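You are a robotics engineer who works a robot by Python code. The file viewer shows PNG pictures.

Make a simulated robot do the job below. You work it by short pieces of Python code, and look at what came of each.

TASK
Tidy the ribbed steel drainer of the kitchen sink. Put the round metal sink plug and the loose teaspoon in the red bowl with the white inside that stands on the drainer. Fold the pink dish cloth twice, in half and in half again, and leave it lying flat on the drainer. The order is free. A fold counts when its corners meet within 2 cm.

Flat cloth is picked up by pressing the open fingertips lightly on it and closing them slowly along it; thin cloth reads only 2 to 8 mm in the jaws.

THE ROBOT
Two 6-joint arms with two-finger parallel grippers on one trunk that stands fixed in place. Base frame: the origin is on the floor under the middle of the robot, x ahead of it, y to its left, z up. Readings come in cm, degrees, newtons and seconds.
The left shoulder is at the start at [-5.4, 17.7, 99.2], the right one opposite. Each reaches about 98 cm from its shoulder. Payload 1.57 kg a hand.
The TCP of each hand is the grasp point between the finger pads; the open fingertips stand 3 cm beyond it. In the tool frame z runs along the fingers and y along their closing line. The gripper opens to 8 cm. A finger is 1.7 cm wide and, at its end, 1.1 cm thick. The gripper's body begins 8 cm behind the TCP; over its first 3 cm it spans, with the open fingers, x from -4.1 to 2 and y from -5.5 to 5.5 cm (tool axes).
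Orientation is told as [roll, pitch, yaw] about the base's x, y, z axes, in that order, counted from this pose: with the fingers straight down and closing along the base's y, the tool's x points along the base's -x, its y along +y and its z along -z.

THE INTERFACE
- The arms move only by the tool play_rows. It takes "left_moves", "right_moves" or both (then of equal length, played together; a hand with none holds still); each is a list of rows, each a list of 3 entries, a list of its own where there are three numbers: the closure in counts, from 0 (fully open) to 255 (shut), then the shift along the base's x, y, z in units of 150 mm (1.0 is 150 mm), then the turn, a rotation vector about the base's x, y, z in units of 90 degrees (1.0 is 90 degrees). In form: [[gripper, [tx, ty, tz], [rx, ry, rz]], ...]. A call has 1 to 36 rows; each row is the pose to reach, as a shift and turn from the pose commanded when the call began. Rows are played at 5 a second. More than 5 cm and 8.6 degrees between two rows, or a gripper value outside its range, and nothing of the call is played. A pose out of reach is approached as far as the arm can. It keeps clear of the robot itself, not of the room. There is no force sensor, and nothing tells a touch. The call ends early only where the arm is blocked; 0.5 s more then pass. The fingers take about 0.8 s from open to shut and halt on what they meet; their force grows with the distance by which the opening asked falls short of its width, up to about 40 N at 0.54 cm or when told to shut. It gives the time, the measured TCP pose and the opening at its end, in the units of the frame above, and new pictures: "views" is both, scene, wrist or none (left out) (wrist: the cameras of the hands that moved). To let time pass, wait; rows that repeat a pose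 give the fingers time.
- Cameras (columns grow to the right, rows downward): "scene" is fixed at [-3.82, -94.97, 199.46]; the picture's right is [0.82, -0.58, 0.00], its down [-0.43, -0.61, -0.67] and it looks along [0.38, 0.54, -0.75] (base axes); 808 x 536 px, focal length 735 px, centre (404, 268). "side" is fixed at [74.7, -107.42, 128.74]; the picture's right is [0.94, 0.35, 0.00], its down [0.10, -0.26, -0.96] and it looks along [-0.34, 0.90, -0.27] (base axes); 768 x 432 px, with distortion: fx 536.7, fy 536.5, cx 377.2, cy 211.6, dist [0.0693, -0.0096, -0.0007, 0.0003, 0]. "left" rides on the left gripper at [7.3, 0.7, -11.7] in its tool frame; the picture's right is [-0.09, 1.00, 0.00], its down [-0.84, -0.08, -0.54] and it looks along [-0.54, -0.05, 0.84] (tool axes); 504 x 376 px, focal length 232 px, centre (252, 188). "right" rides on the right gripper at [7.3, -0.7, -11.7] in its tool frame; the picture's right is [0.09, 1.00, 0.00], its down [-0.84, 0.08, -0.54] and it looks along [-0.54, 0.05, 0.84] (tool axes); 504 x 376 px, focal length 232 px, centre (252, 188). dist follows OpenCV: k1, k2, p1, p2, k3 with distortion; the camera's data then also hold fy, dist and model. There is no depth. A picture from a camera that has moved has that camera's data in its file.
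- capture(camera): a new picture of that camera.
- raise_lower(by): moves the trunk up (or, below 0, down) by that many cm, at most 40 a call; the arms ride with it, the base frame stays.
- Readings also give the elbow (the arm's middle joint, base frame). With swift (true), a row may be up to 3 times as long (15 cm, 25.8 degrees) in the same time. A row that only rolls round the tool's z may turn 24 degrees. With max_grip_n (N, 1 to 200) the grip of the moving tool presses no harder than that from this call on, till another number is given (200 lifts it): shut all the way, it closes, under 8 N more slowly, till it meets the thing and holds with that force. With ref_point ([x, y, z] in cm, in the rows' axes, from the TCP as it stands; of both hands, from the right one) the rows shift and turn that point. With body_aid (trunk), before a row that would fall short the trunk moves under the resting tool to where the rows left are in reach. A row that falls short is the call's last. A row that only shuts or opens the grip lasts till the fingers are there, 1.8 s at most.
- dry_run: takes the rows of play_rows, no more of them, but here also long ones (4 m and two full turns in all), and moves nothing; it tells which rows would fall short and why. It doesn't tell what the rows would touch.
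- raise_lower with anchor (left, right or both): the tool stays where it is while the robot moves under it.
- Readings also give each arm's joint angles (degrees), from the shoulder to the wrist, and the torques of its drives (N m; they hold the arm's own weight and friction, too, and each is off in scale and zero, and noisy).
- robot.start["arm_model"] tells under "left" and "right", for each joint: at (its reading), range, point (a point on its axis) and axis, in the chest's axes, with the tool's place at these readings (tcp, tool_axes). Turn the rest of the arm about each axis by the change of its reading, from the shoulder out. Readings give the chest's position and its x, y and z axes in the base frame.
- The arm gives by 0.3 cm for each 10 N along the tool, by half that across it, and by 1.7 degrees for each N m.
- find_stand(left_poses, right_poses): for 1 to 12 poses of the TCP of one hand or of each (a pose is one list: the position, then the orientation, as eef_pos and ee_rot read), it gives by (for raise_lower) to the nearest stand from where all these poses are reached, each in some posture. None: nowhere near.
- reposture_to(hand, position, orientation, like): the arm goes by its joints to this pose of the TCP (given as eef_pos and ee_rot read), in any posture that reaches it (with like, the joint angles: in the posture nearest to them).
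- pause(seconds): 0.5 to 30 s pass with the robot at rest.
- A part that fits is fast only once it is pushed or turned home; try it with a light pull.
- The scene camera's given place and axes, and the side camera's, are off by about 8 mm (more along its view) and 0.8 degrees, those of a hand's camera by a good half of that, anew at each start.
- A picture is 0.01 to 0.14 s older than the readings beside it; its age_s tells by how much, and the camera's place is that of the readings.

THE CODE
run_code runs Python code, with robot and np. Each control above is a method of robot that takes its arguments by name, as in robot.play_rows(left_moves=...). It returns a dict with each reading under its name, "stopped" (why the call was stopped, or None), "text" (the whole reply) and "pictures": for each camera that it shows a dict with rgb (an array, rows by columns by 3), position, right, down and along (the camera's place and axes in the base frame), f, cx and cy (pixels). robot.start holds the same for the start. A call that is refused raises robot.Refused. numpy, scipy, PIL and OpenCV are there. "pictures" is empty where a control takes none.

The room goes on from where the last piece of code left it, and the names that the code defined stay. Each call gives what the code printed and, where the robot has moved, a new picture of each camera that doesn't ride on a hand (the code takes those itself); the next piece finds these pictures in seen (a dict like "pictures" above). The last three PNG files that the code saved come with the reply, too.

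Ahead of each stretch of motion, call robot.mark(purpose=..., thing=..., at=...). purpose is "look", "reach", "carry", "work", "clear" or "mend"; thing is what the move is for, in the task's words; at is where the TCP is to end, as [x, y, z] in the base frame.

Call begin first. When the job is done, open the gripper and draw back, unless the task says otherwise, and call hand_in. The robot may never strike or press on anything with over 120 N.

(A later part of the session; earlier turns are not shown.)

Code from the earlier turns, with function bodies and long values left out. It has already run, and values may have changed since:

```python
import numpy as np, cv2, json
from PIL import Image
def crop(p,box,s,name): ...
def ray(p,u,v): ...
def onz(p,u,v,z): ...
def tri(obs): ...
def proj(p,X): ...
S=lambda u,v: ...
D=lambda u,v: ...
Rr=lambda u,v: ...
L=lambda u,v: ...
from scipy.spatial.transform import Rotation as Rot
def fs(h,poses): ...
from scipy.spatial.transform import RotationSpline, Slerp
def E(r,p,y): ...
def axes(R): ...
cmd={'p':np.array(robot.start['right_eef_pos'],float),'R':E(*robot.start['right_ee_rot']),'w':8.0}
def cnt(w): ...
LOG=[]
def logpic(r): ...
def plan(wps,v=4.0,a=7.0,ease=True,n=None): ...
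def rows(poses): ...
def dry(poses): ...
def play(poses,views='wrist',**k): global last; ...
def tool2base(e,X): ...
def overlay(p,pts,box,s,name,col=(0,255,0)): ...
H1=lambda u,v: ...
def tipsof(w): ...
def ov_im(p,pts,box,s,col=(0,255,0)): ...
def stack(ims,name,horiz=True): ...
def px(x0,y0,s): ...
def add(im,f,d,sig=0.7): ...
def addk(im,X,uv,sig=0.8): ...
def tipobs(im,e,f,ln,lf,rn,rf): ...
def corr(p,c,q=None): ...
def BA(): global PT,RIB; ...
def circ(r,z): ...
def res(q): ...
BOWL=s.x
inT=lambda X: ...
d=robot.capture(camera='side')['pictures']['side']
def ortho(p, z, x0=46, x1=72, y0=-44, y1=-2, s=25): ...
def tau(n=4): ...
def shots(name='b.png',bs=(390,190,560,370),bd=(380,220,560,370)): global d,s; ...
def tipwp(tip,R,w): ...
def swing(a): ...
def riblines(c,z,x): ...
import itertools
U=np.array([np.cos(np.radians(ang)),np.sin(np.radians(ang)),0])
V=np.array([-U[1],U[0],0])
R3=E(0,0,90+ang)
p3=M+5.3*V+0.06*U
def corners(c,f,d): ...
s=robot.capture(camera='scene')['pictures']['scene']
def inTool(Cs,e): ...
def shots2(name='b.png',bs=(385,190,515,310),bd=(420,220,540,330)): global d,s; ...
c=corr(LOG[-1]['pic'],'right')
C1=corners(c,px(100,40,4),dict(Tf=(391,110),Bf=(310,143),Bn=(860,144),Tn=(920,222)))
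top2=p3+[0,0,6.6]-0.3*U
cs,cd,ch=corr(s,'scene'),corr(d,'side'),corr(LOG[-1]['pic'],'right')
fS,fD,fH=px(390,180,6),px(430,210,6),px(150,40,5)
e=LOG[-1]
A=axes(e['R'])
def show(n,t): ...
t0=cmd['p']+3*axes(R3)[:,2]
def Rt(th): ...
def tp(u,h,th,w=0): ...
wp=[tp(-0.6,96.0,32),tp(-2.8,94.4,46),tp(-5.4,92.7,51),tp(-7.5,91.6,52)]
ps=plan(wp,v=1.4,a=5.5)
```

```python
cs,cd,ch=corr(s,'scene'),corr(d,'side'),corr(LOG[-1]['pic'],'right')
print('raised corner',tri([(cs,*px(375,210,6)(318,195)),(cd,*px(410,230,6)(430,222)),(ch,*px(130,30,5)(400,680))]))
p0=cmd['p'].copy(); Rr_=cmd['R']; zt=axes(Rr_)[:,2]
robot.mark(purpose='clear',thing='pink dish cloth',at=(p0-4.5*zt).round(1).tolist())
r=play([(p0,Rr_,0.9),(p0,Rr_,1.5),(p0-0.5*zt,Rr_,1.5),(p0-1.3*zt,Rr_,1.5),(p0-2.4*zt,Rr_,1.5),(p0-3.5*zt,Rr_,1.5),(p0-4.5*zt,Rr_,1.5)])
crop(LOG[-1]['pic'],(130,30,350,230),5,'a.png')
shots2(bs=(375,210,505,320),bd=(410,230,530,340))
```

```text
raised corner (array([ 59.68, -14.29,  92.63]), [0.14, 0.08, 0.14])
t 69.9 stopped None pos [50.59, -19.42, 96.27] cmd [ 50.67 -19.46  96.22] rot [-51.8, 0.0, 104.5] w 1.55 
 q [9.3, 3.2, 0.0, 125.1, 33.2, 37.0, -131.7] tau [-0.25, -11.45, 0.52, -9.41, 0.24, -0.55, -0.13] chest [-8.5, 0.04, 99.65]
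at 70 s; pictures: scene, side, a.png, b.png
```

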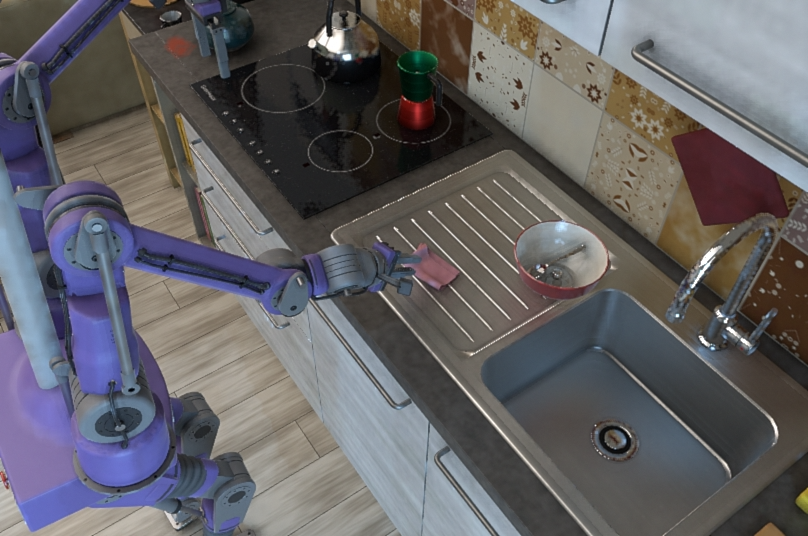

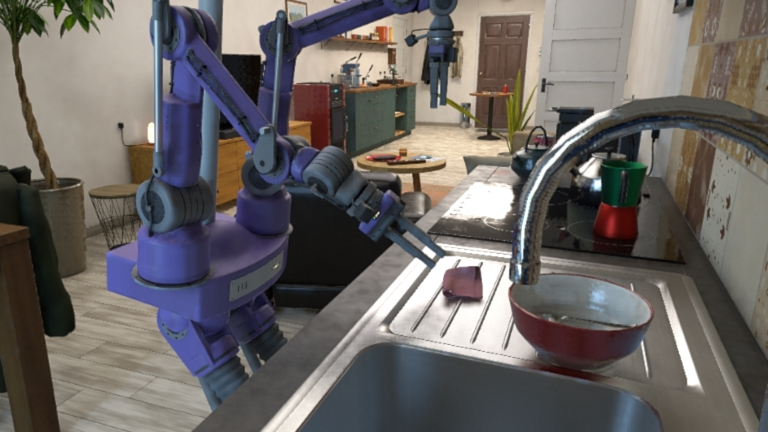

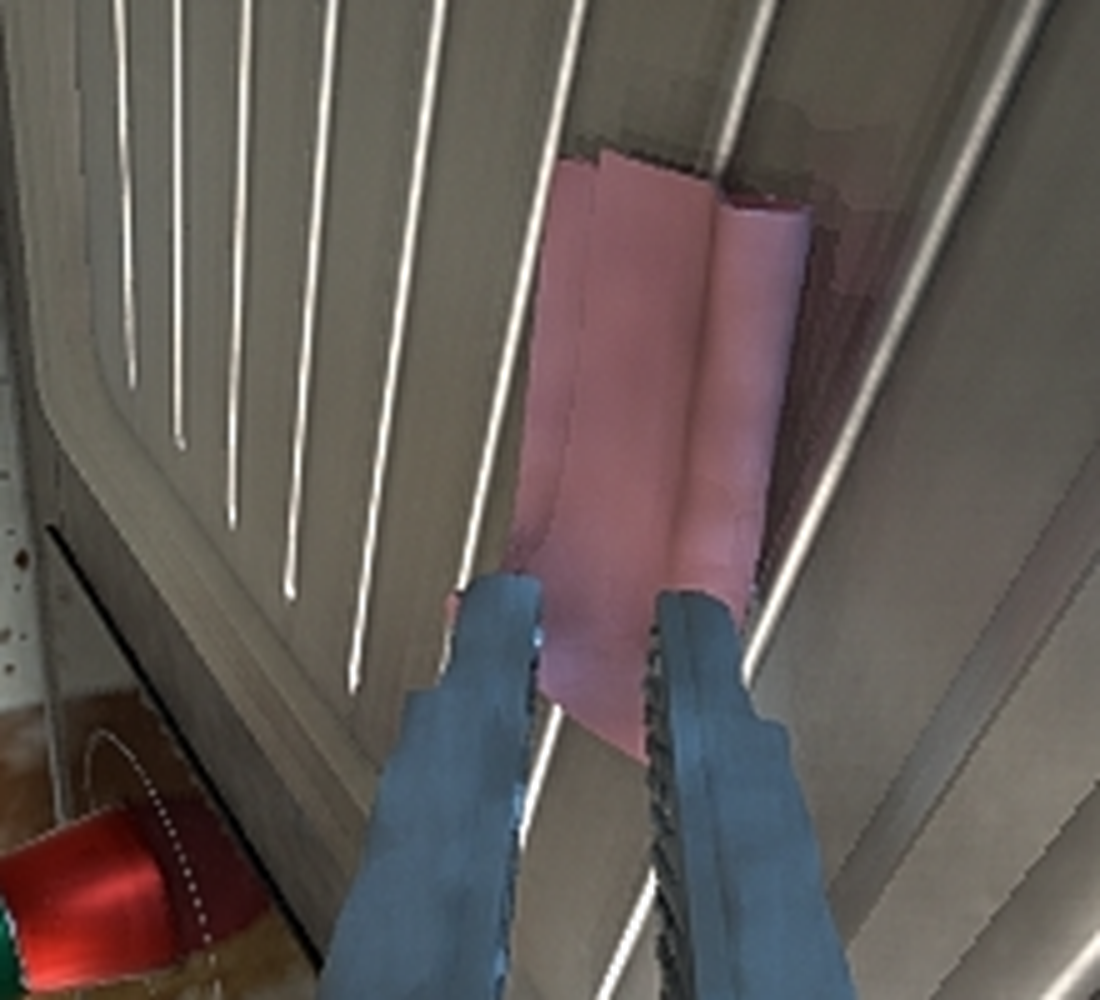

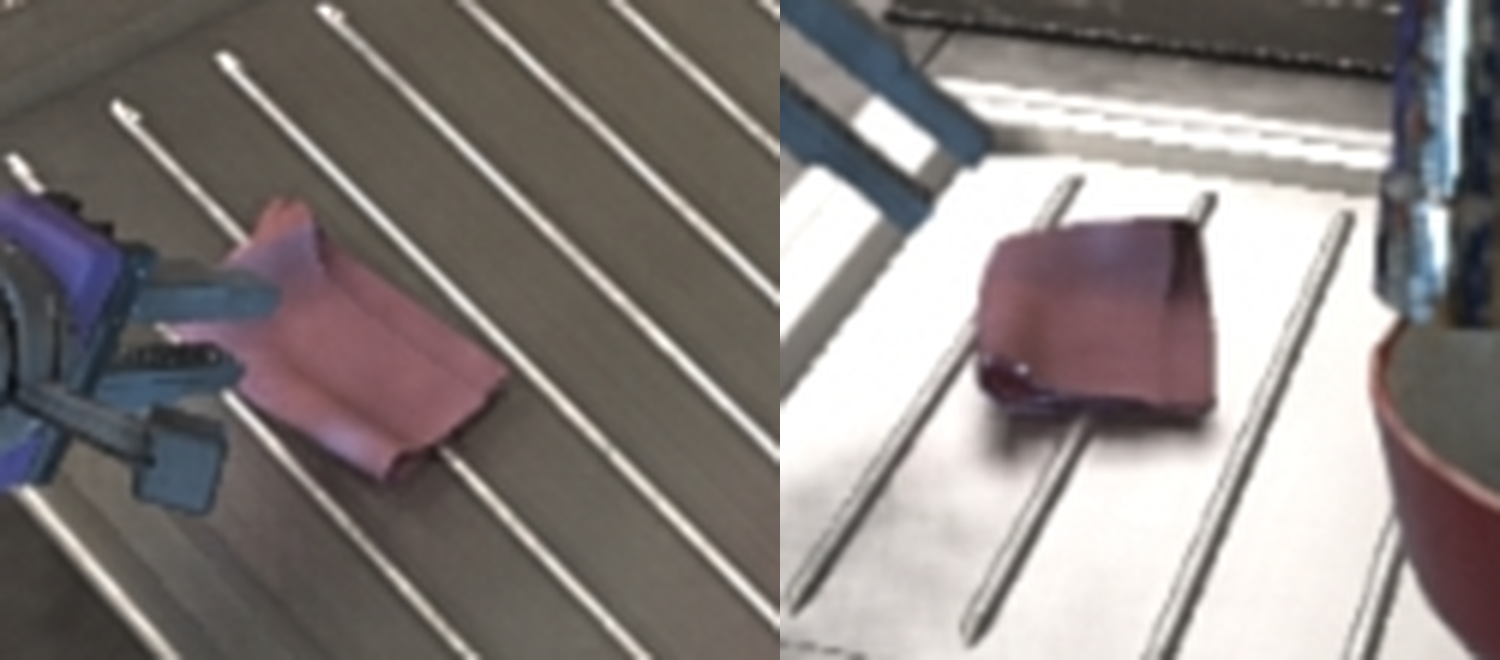

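```python
def avg(cam,n=8):
    ps=[robot.capture(camera=cam)['pictures'][cam] for i in range(n)]
    o=dict(ps[-1]); o['rgb']=np.mean([p['rgb'].astype(float) for p in ps],0).round().astype(np.uint8); return corr(o,cam)
cs,cd,ch=avg('scene'),avg('side'),avg('right')
def zoom(p,box,k,name,gam=1.0):
    a=(255*(p['rgb']/255.)**gam).astype(np.uint8); im=Image.fromarray(a).crop(box); im.resize((int(im.width*k),int(im.height*k)),Image.BICUBIC).save(name)
zoom(cs,(398,236,468,296),16,'a.png',0.8); zoom(cd,(435,258,495,310),18,'b.png',0.6); zoom(ch,(210,50,305,190),8,'c.png',0.8)
```

```text
at 70 s; pictures: a.png, b.png, c.png
```

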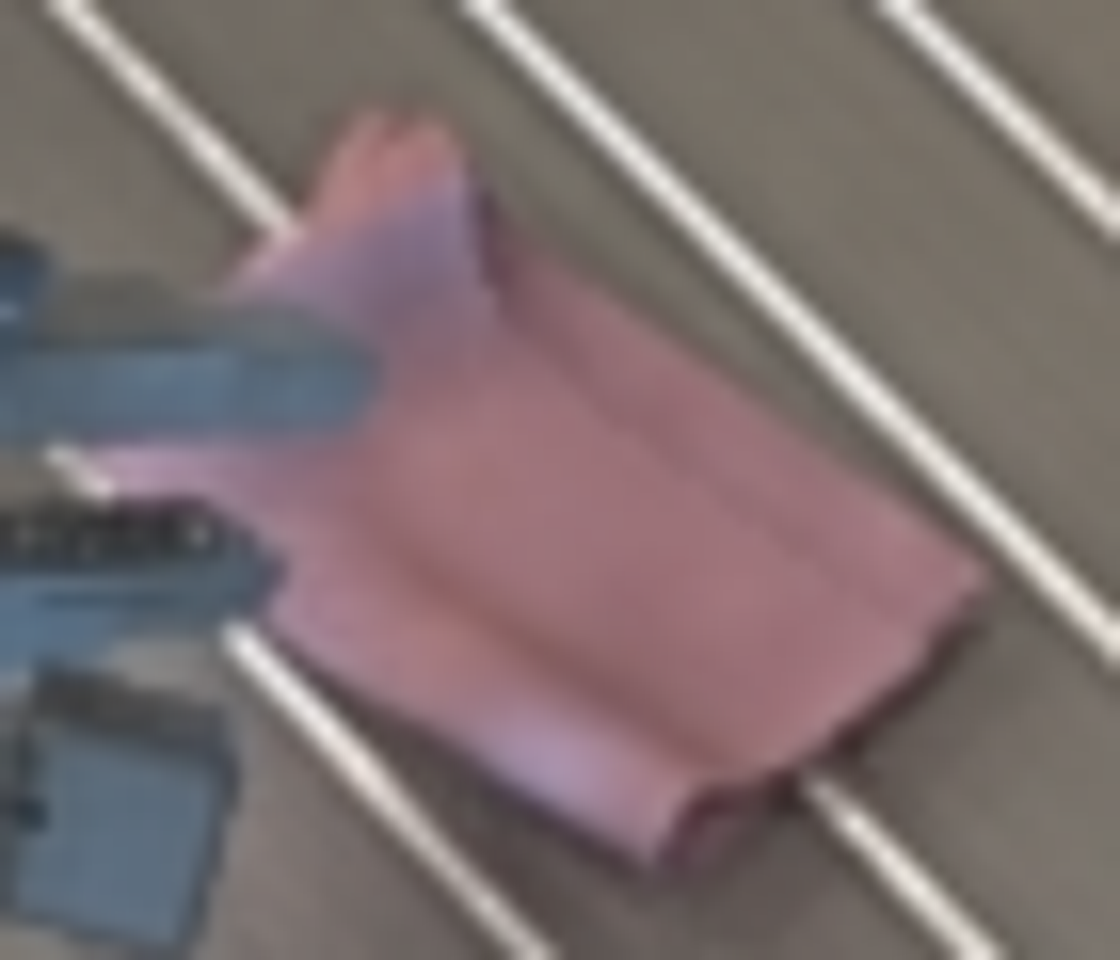

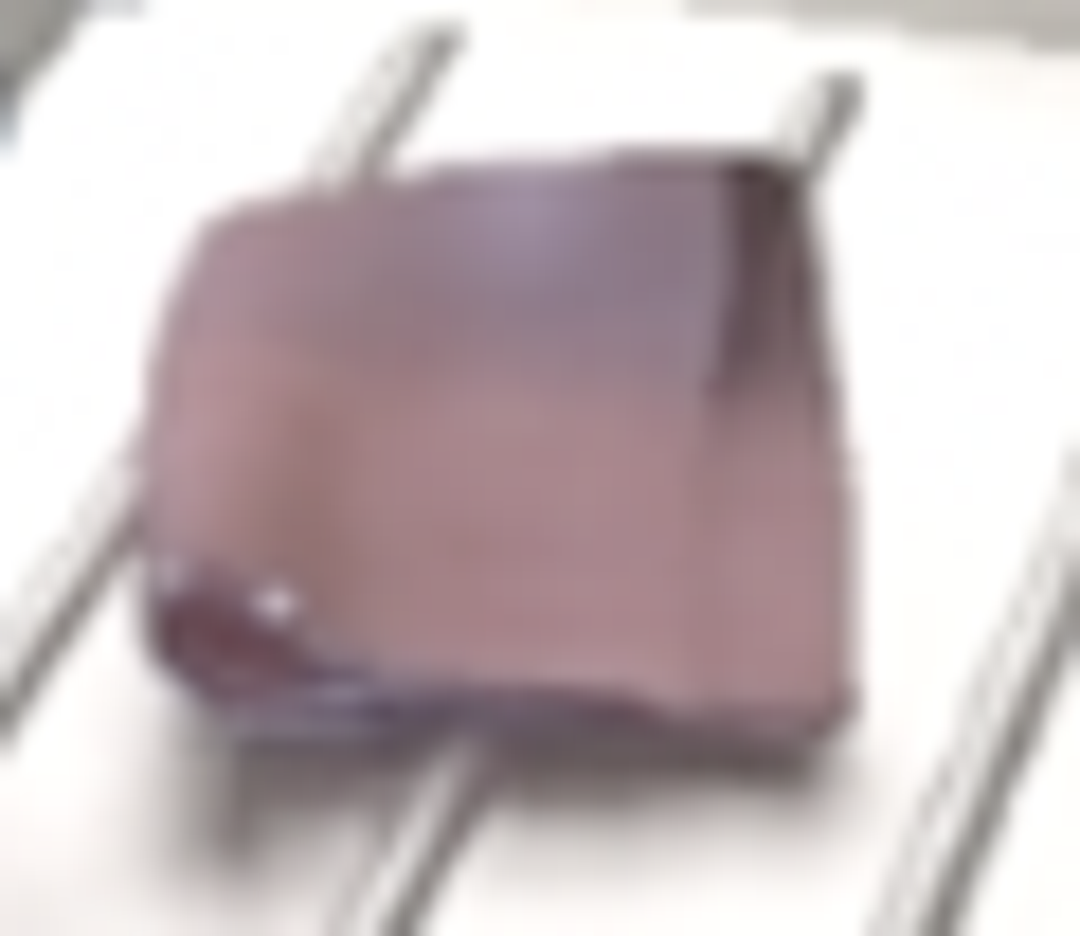

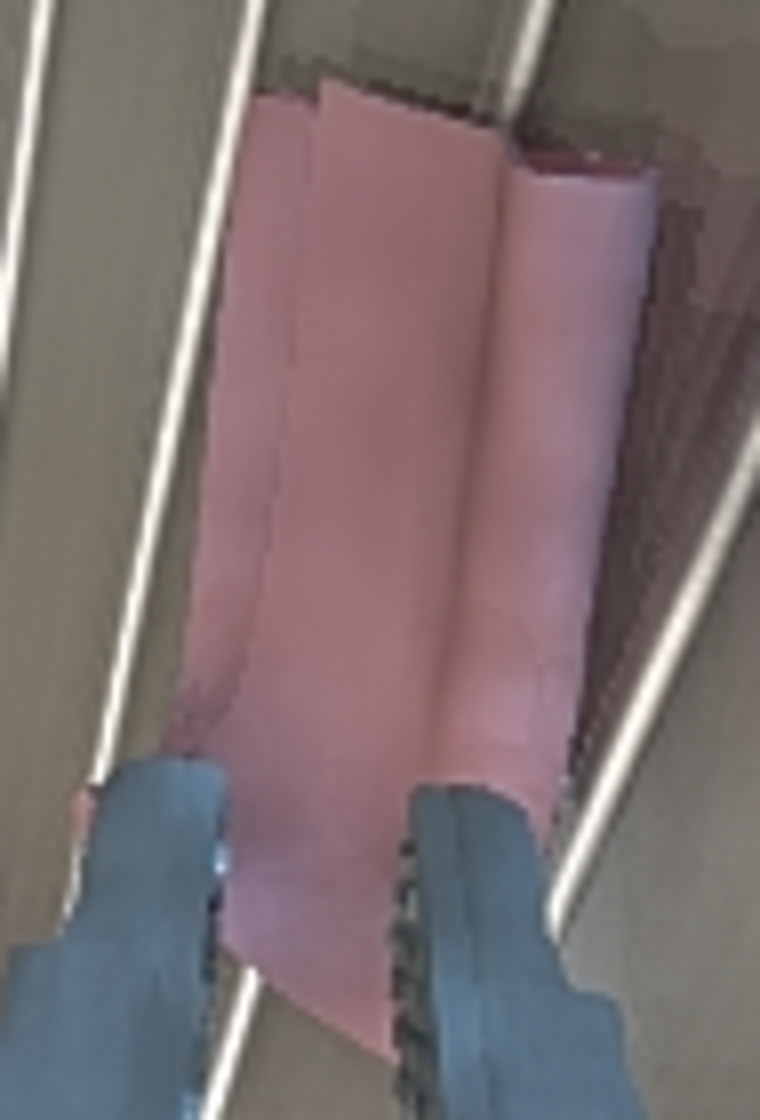

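```python
fS,fD,fH=px(398,236,16),px(435,258,18),px(210,50,8)
print('Bf',tri([(cs,*fS(990,575)),(cd,*fD(857,700)),(ch,*fH(253,95))]))
print('Tf',tri([(cs,*fS(915,640)),(cd,*fD(690,700)),(ch,*fH(322,78))]))
print('tube far B side',tri([(cs,*fS(440,120)),(cd,*fD(800,172)),(ch,*fH(72,795))]))
print('tube far 2',tri([(cs,*fS(372,115)),(cd,*fD(730,155))]))
print('tube far T top',tri([(cs,*fS(468,175)),(cd,*fD(730,170))]))
print('loop top free end',tri([(cs,*fS(690,795)),(cd,*fD(215,578)),(ch,*fH(590,178))]))
print('bottom corner from side at z 89.85',onz(cd,*fD(830,742),89.85), 'scene',onz(cs,*fS(975,615),89.85))
k3=dict(x0=50,x1=66,y0=-26,y1=-9,s=42)
stack([ortho(cs,90.3,**k3),ortho(ch,90.3,**k3)],'a.png')
```

```text
Bf (array([ 61.39, -22.39,  90.38]), [0.12, 0.1, 0.11])
Tf (array([ 59.96, -22.99,  90.51]), [0.07, 0.02, 0.05])
tube far B side (array([ 59.26, -14.11,  92.38]), [0.19, 0.07, 0.17])
tube far 2 (array([ 58.5 , -13.35,  92.17]), [0.11, 0.11])
tube far T top (array([ 58.73, -15.11,  92.63]), [0.01, 0.01])
loop top free end (array([ 55.58, -23.89,  91.21]), [0.19, 0.16, 0.32])
bottom corner from side at z 89.85 [ 61.11697547 -22.03003808  89.85      ] scene [ 61.20739986 -22.57478977  89.85      ]
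at 70 s; pictures: a.png
```

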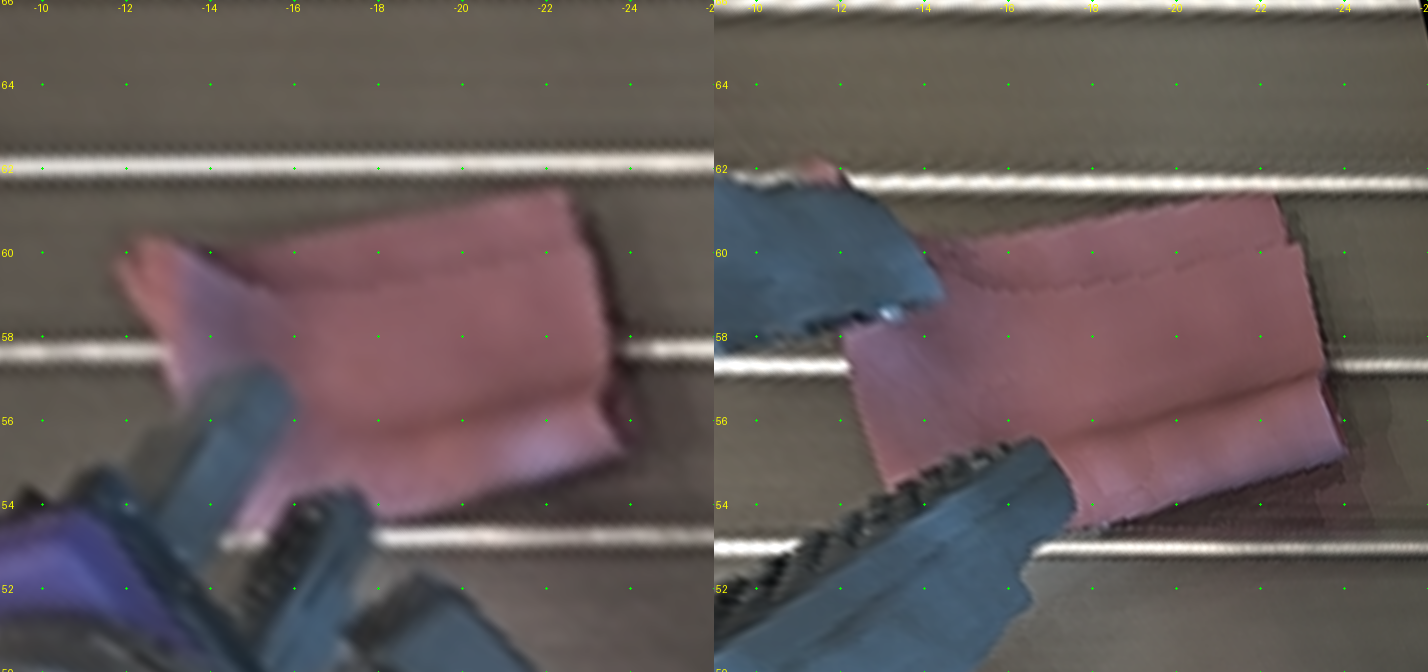

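```python
Rl=E(0,-45,80); pl=np.array([60.0,-25.0,94.5])
mid=Slerp([0,1],Rot.concatenate([cmd['R'],Rl]))(0.5)
ps=plan([([55,-23,97.8],mid,4.0),(pl,Rl,5.0)],v=3,a=7); dry(ps)
for p,R,w in ps[::2]:
    A=axes(R); low=min((p+A@np.array(X))[2] for X in [[sx*.85,sy*(w/2+1.1),3] for sx in(1,-1) for sy in(1,-1)]); 
    body=[p+A@np.array(X) for X in [[2,5.5,-8],[2,-5.5,-8],[9.1,-2.8,-10.6],[9.1,1.4,-10.6]]]
    print(round(low,1),[b.round(1).tolist() for b in body],round(min(np.hypot(*(b-BOWL[:3])[:2]) for b in body)-8.9,1))
```

```text
12 rows; dry: every row is in reach
93.0 [[42.0, -24.0, 97.1], [48.7, -22.5, 105.7], [46.9, -30.3, 105.1], [44.3, -30.8, 101.8]] 20.5
93.4 [[43.6, -25.5, 98.9], [51.6, -25.0, 106.4], [49.5, -32.7, 105.2], [46.5, -32.9, 102.3]] 17.3
93.6 [[45.7, -27.1, 100.2], [54.9, -27.6, 106.2], [52.5, -35.0, 104.3], [49.0, -34.8, 102.0]] 13.3
93.6 [[48.0, -28.5, 100.8], [58.1, -29.7, 105.0], [55.3, -36.9, 102.5], [51.5, -36.4, 100.9]] 9.6
93.0 [[50.6, -29.8, 100.3], [61.2, -31.6, 102.4], [58.0, -38.3, 99.5], [53.9, -37.6, 98.7]] 6.1
92.0 [[53.0, -30.9, 99.0], [63.8, -32.8, 99.3], [60.1, -39.1, 96.1], [55.9, -38.4, 96.0]] 3.3
at 70 s; pictures: scene, side
```

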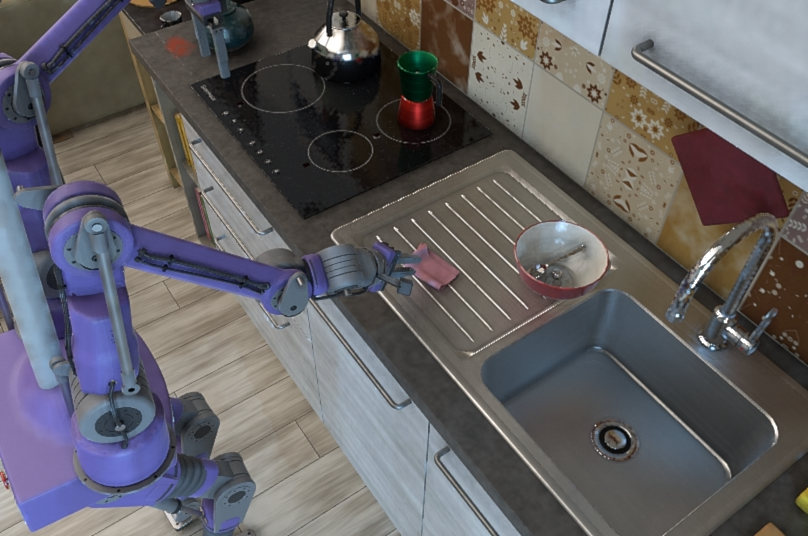

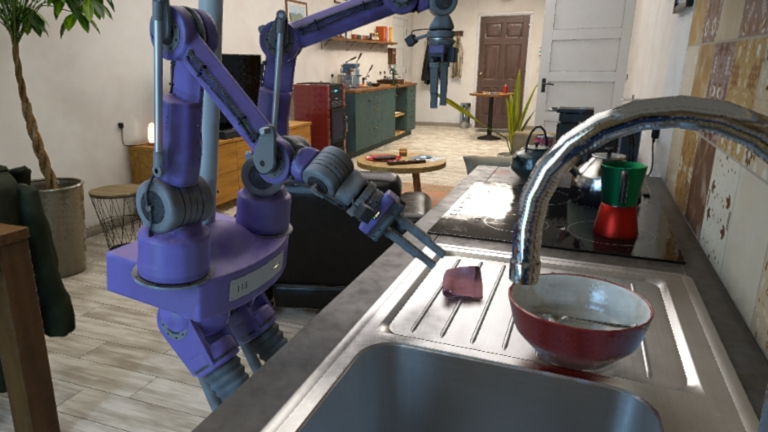

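```python
pl=np.array([60.0,-25.0,94.7])
robot.mark(purpose='look',thing='corners of the pink dish cloth',at=pl.tolist())
r=play(plan([([55,-23,97.8],mid,4.0),(pl,Rl,5.0)],v=3,a=7))
ch2=avg('right',10); cs2=avg('scene'); cd2=avg('side')
zoom(ch2,(170,90,370,210),7,'a.png',0.7)
print(proj(ch2,[[61.39,-22.39,90.38],[59.96,-22.99,90.51]]))
```

```text
t 72.9 stopped None pos [59.81, -24.95, 94.83] cmd [ 60.  -25.   94.7] rot [-0.1, -45.1, 79.7] w 4.93 
 q [20.6, 42.5, 0.0, 100.0, 46.9, 92.0, -102.9] tau [0.21, -22.82, 0.65, -11.1, 0.55, 0.21, -0.09] chest [-8.49, 0.04, 99.66]
[[237.51280106 130.06147288]
 [254.551253   128.37008633]]
at 73 s; pictures: scene, side, a.png
```

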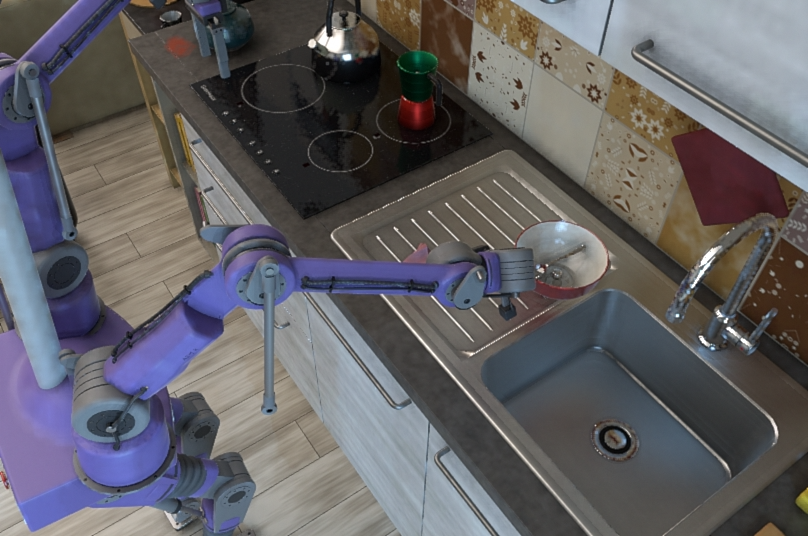

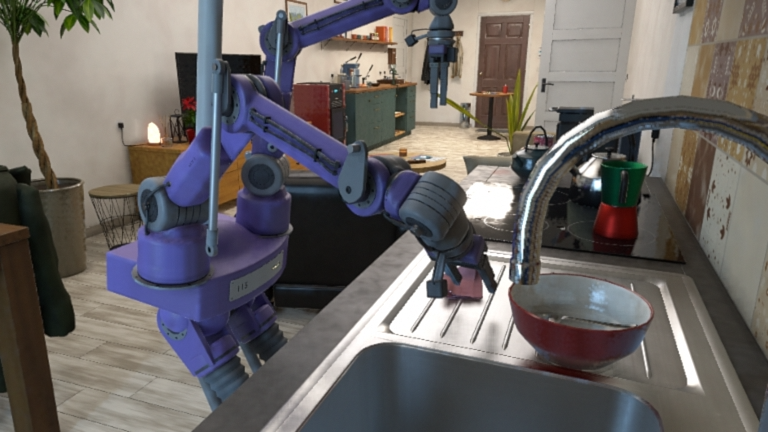

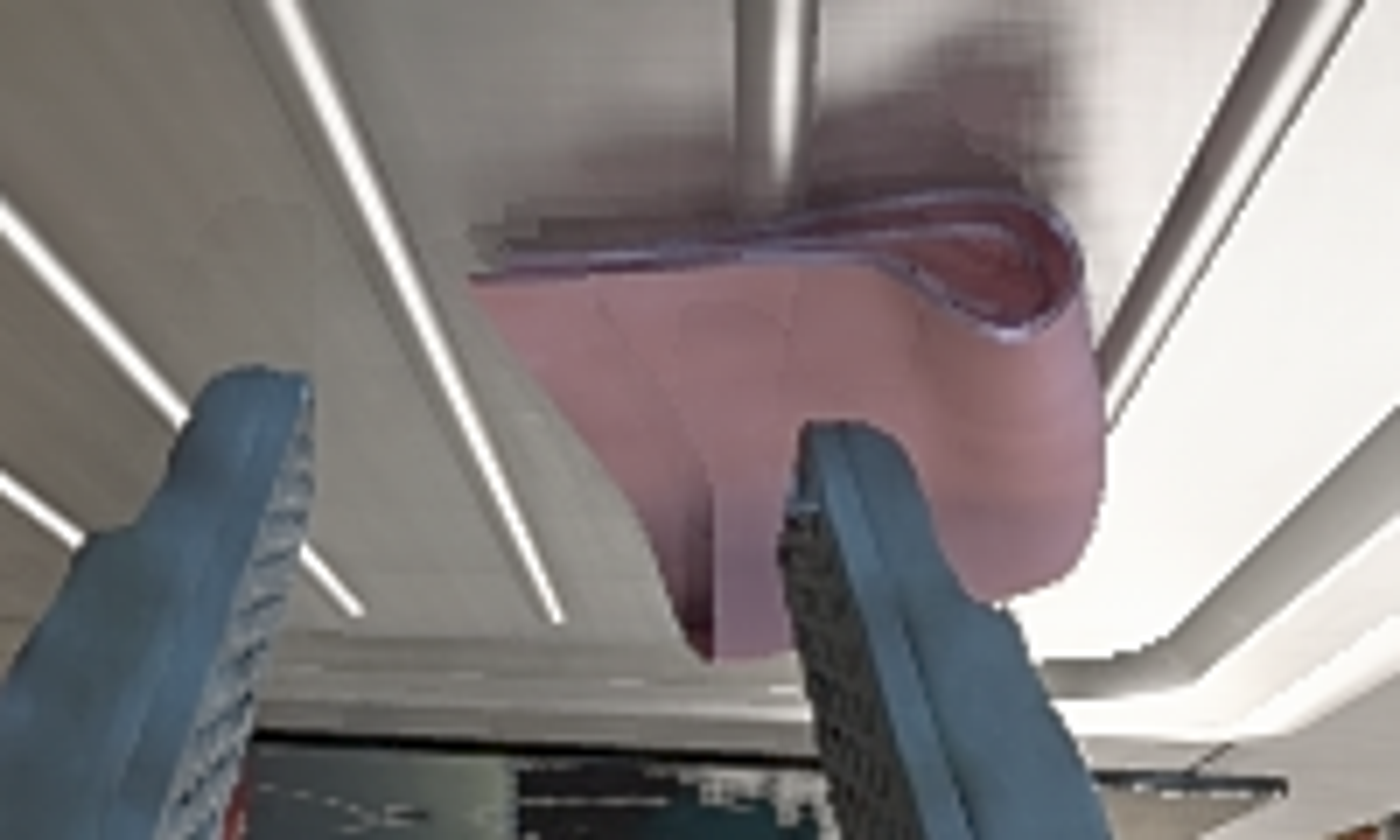

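```python
ch2=avg('right',20)
box=(230,114,290,138)
a=ch2['rgb'][box[1]:box[3],box[0]:box[2]].astype(float)
lo,hi=np.percentile(a,1),np.percentile(a,99.5); a=np.clip((a-lo)/(hi-lo),0,1)**0.8*255
im=Image.fromarray(a.astype(np.uint8))
stack([im.resize((1440,576),Image.BICUBIC),im.resize((1440,576),Image.NEAREST)],'a.png',False)
zoom(ch2,(270,108,335,145),20,'b.png',0.6)
```

```text
at 73 s; pictures: a.png, b.png
```

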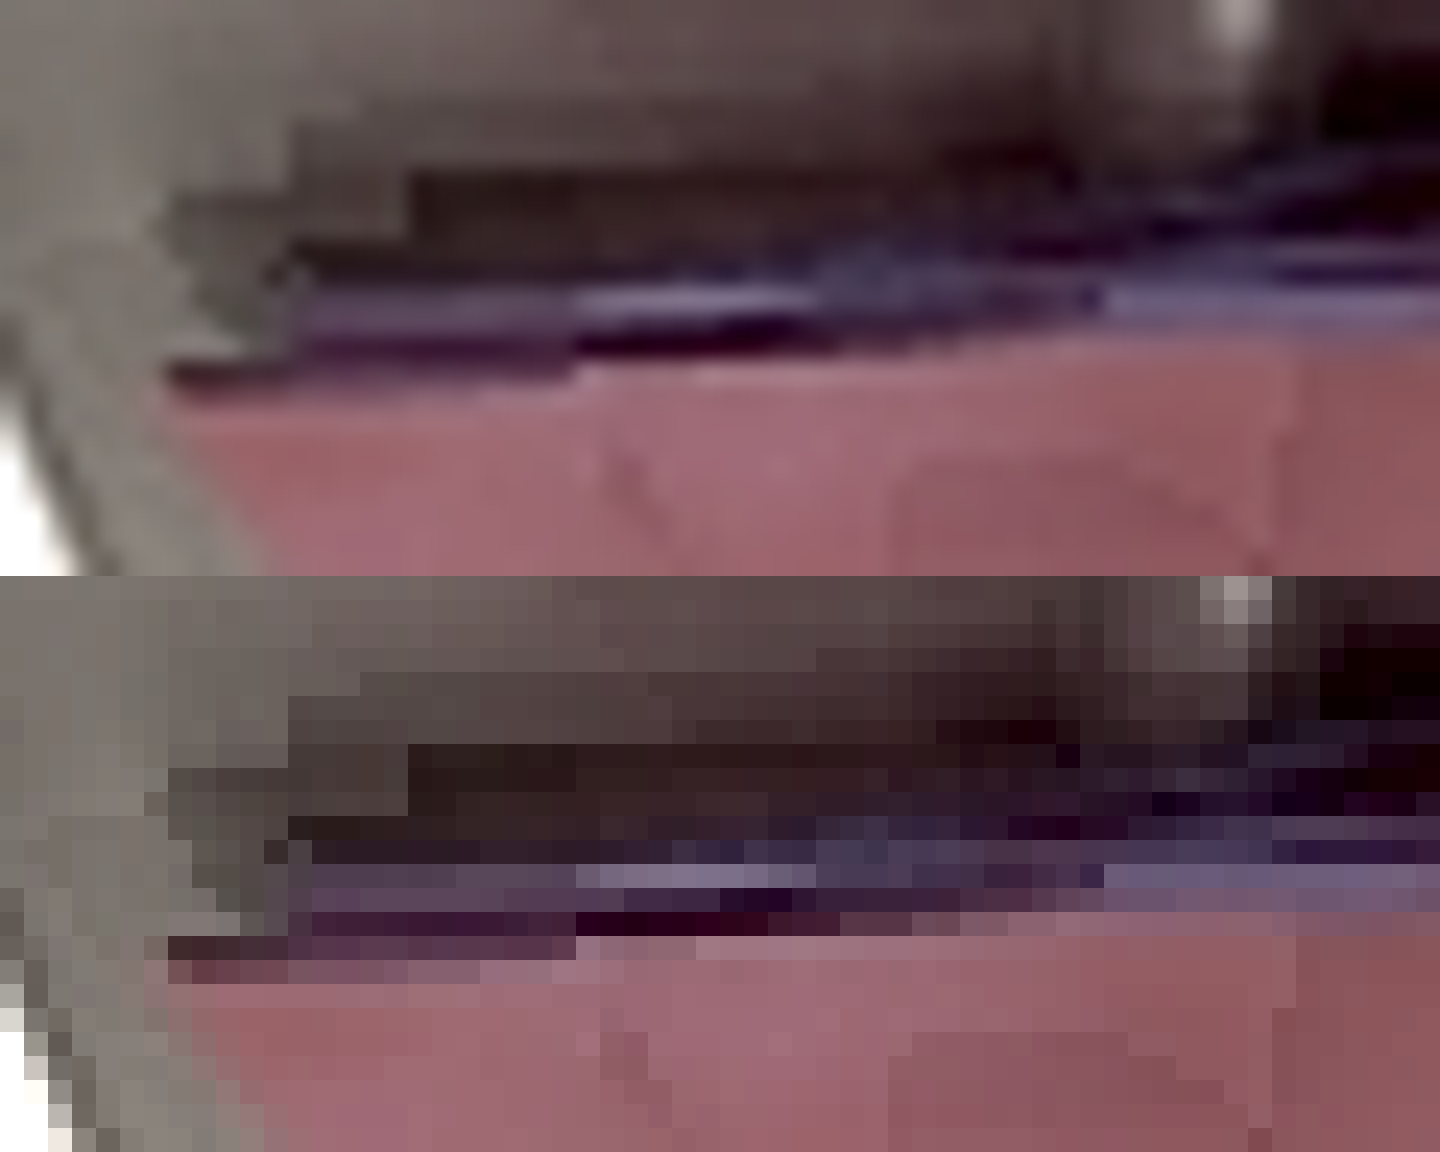

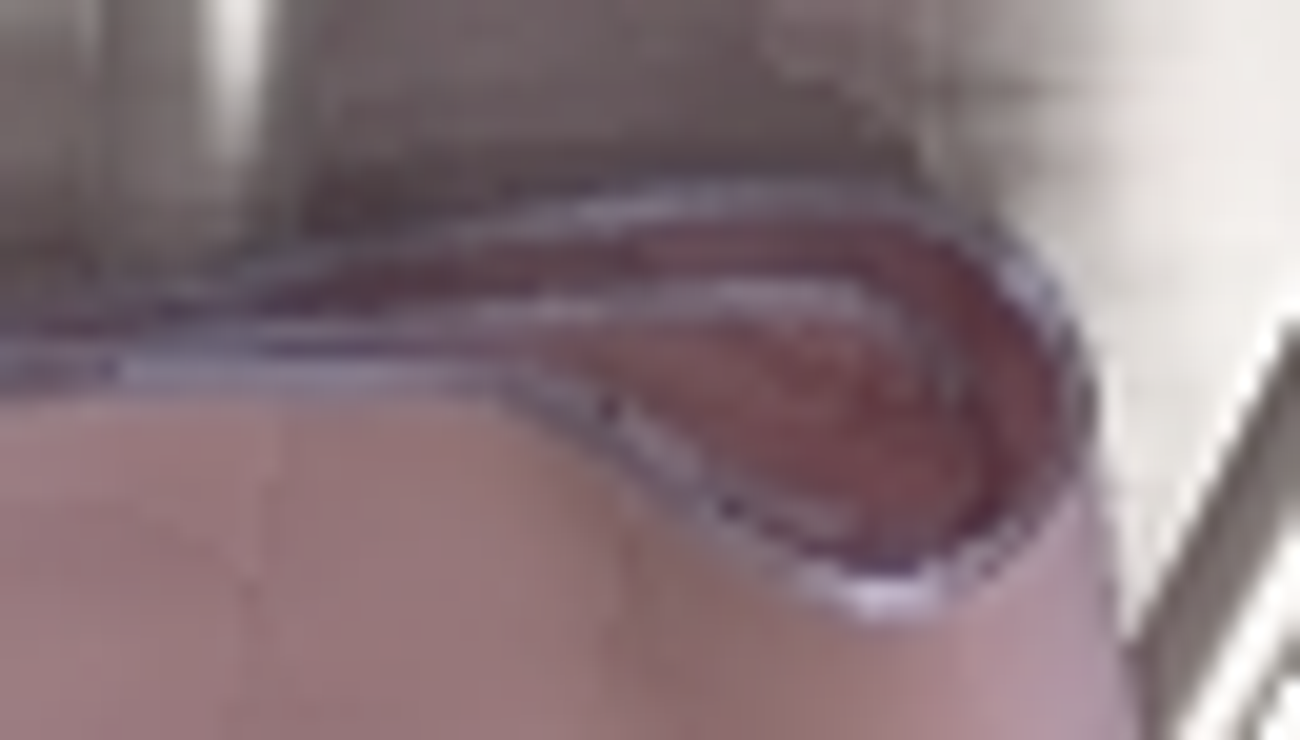

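```python
f=px(230,114,24)
Bf=tri([(cs,*fS(990,575)),(cd,*fD(857,700)),(ch,*fH(253,95)),(ch2,*f(160,390))]); Tf=tri([(cs,*fS(915,640)),(cd,*fD(690,700)),(ch,*fH(322,78)),(ch2,*f(575,380))]); print(Bf,Tf)
for zT,zB in ((89.85,90.05),(89.95,90.15)):
  for bn in (578,650):
    K={'Bf':onz(ch2,*f(160,390),Bf[0][2]),'Tf':onz(ch2,*f(575,380),Tf[0][2]),'Tn':onz(ch2,*f(295,305),zT),'Bn':onz(ch2,*f(bn,305),zB)}
    print({k:v.round(2).tolist() for k,v in K.items()}); print({a+b:round(float(np.linalg.norm(K[a]-K[b])),2) for a,b in itertools.combinations(K,2)})
g=px(170,90,7)
print('tube top',tri([(ch2,*g(713,660)),(cd,*fD(730,160)),(cs,*fS(468,175))]))
print('loop top',tri([(ch2,*g(1015,338)),(cd,*fD(215,578))]))
```

```text
(array([ 61.43, -22.39,  90.36]), [0.1, 0.12, 0.12, 0.07]) (array([ 59.98, -22.99,  90.53]), [0.07, 0.04, 0.06, 0.08])
{'Bf': [61.5, -22.4, 90.36], 'Tf': [60.05, -22.86, 90.53], 'Tn': [61.14, -22.01, 89.85], 'Bn': [60.12, -22.43, 90.05]}
{'BfTf': 1.53, 'BfTn': 0.73, 'BfBn': 1.41, 'TfTn': 1.54, 'TfBn': 0.65, 'TnBn': 1.13}
{'Bf': [61.5, -22.4, 90.36], 'Tf': [60.05, -22.86, 90.53], 'Tn': [61.14, -22.01, 89.85], 'Bn': [59.88, -22.44, 90.05]}
{'BfTf': 1.53, 'BfTn': 0.73, 'BfBn': 1.65, 'TfTn': 1.54, 'TfBn': 0.66, 'TnBn': 1.35}
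{'Bf': [61.5, -22.4, 90.36], 'Tf': [60.05, -22.86, 90.53], 'Tn': [61.11, -22.21, 89.95], 'Bn': [60.09, -22.63, 90.15]}
{'BfTf': 1.53, 'BfTn': 0.6, 'BfBn': 1.44, 'TfTn': 1.37, 'TfBn': 0.45, 'TnBn': 1.11}
{'Bf': [61.5, -22.4, 90.36], 'Tf': [60.05, -22.86, 90.53], 'Tn': [61.11, -22.21, 89.95], 'Bn': [59.86, -22.64, 90.15]}
{'BfTf': 1.53, 'BfTn': 0.6, 'BfBn': 1.67, 'TfTn': 1.37, 'TfBn': 0.49, 'TnBn': 1.34}
tube top (array([ 58.7 , -15.23,  92.86]), [0.12, 0.08, 0.08])
loop top (array([ 55.55, -23.44,  91.28]), [0.1, 0.1])
at 73 s; pictures: none, as the robot has not moved
```

```python
R4=E(0,0,102); pp=np.array([56.85,-14.9,93.55])
robot.mark(purpose='reach',thing='pink dish cloth',at=(pp+[0,0,3]).tolist())
mid=Slerp([0,1],Rot.concatenate([cmd['R'],R4]))(0.55)
ps=plan([([58.3,-20,98.0],mid,3.0),(pp+[0,0,3.8],R4,1.5)],v=3,a=7); dry(ps)
play(ps,views='none')
robot.mark(purpose='work',thing='pink dish cloth',at=pp.tolist())
r=play([(pp+[0,0,h],R4,1.5) for h in (2.8,1.8,1.0,0.4,0.1,0,0)])
crop(LOG[-1]['pic'],(150,20,370,200),5,'a.png')
shots2(bs=(375,210,505,320),bd=(410,230,530,340))
```

```text
10 rows; dry: every row is in reach
t 75.3 stopped None pos [56.76, -14.77, 97.57] cmd [ 56.85 -14.9   97.35] rot [0.1, 0.1, 101.8] w 1.55 
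 q [-2.8, 29.9, 0.0, 91.6, -0.5, 82.0, -98.9] tau [-0.62, -20.92, 0.59, -11.61, -0.29, 0.06, -0.07] chest [-8.51, 0.03, 99.65]
t 76.7 stopped None pos [56.82, -14.86, 93.57] cmd [ 56.85 -14.9   93.55] rot [0.2, 0.0, 101.8] w 1.55 
 q [-2.7, 31.6, 0.0, 97.7, -0.4, 82.0, -99.1] tau [-1.01, -20.77, 0.47, -10.94, -0.19, 0.02, -0.11] chest [-8.49, 0.04, 99.66]
at 77 s; pictures: scene, side, a.png, b.png
```

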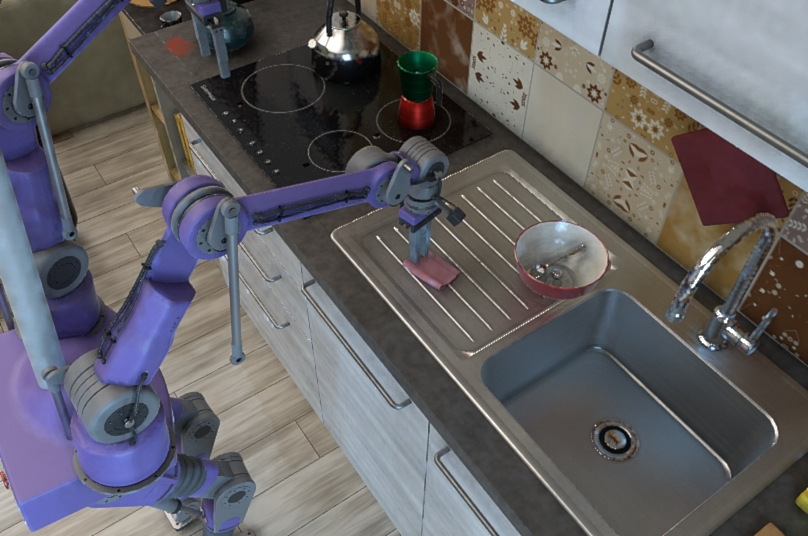

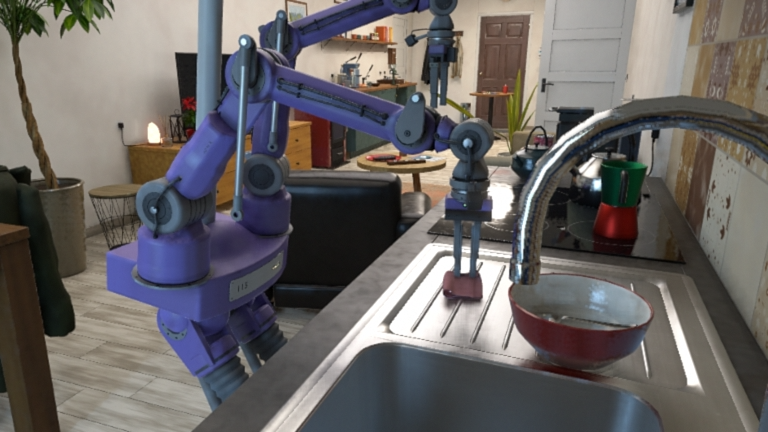

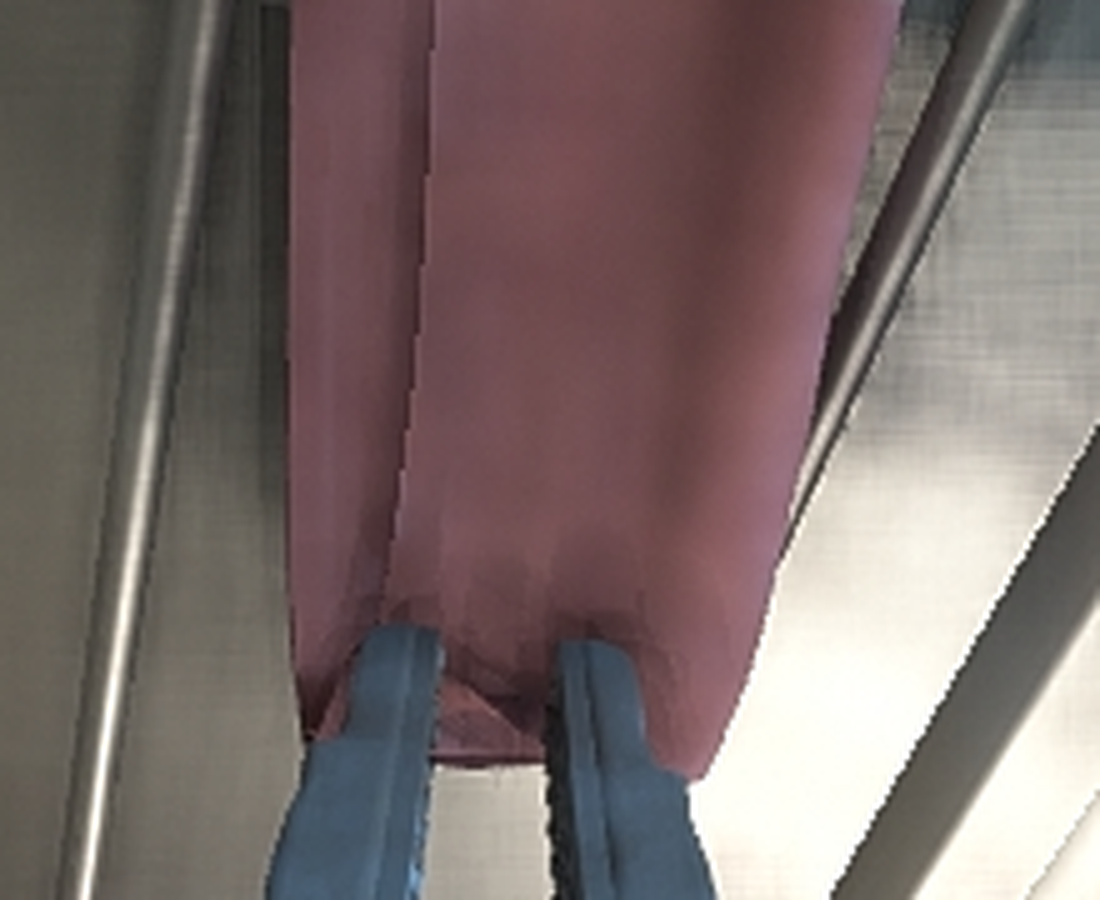

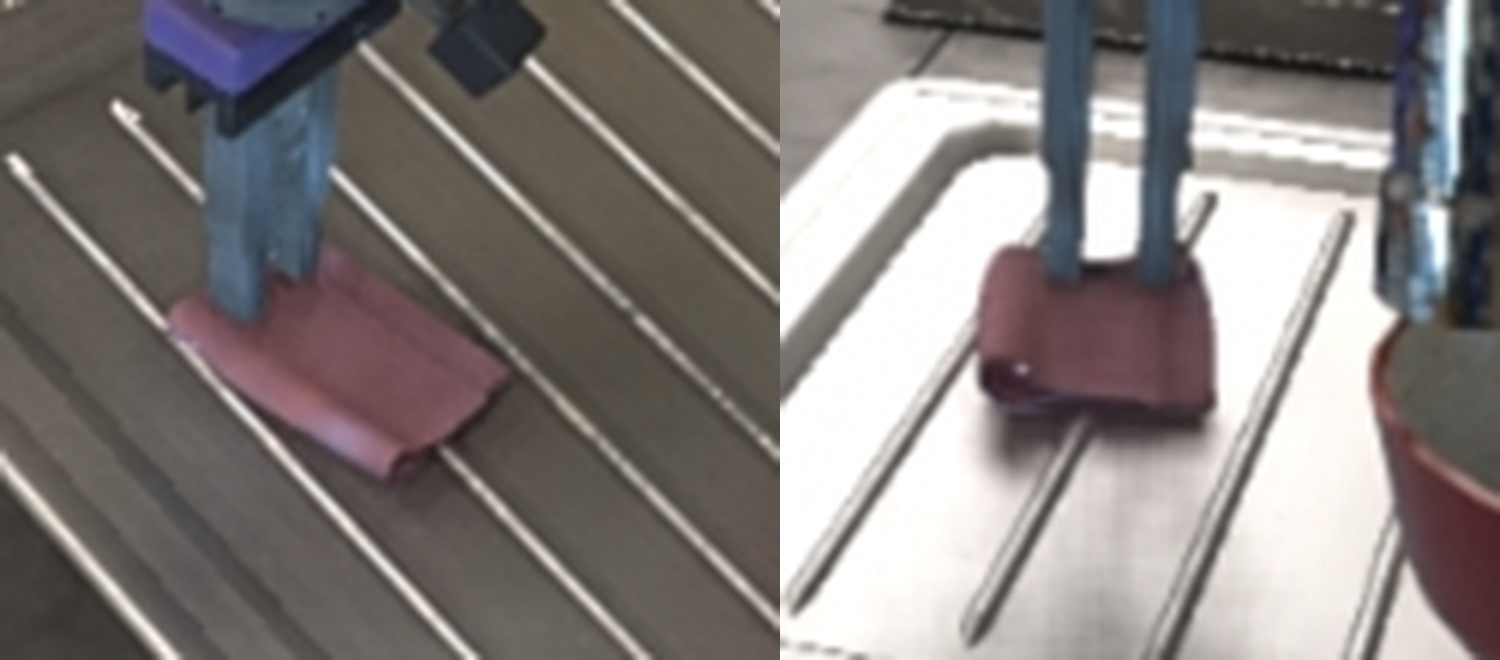

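```python
pu=np.array([55.5,-20,102.0])
robot.mark(purpose='clear',thing='pink dish cloth',at=pu.tolist())
ps=[(pp+[0,0,h],R4,1.5) for h in (0.4,1.1,2.0,3.2)]+[(pp+[-.2,-.7,4.8],R4,3.0),(pp+[-.6,-2.2,6.4],R4,5.0),(pp+[-1.1,-4,7.7],R4,7.0),(pu,R4,8.0)]
r=play(ps)
cs3,cd3,ch3=avg('scene'),avg('side'),avg('right')
zoom(cs3,(398,236,468,296),16,'a.png',0.8); zoom(cd3,(435,258,495,310),18,'b.png',0.6); zoom(ch3,(170,50,310,190),8,'c.png',0.8)
```

```text
t 78.8 stopped None pos [55.47, -20.1, 102.14] cmd [ 55.5 -20.  102. ] rot [0.2, 0.0, 101.8] w 8.0 
 q [2.5, 26.4, 0.0, 85.6, 0.3, 82.0, -104.3] tau [-0.88, -19.48, 0.53, -11.7, -0.25, -0.01, -0.05] chest [-8.5, 0.04, 99.65]
at 79 s; pictures: scene, side, a.png, b.png, c.png
```

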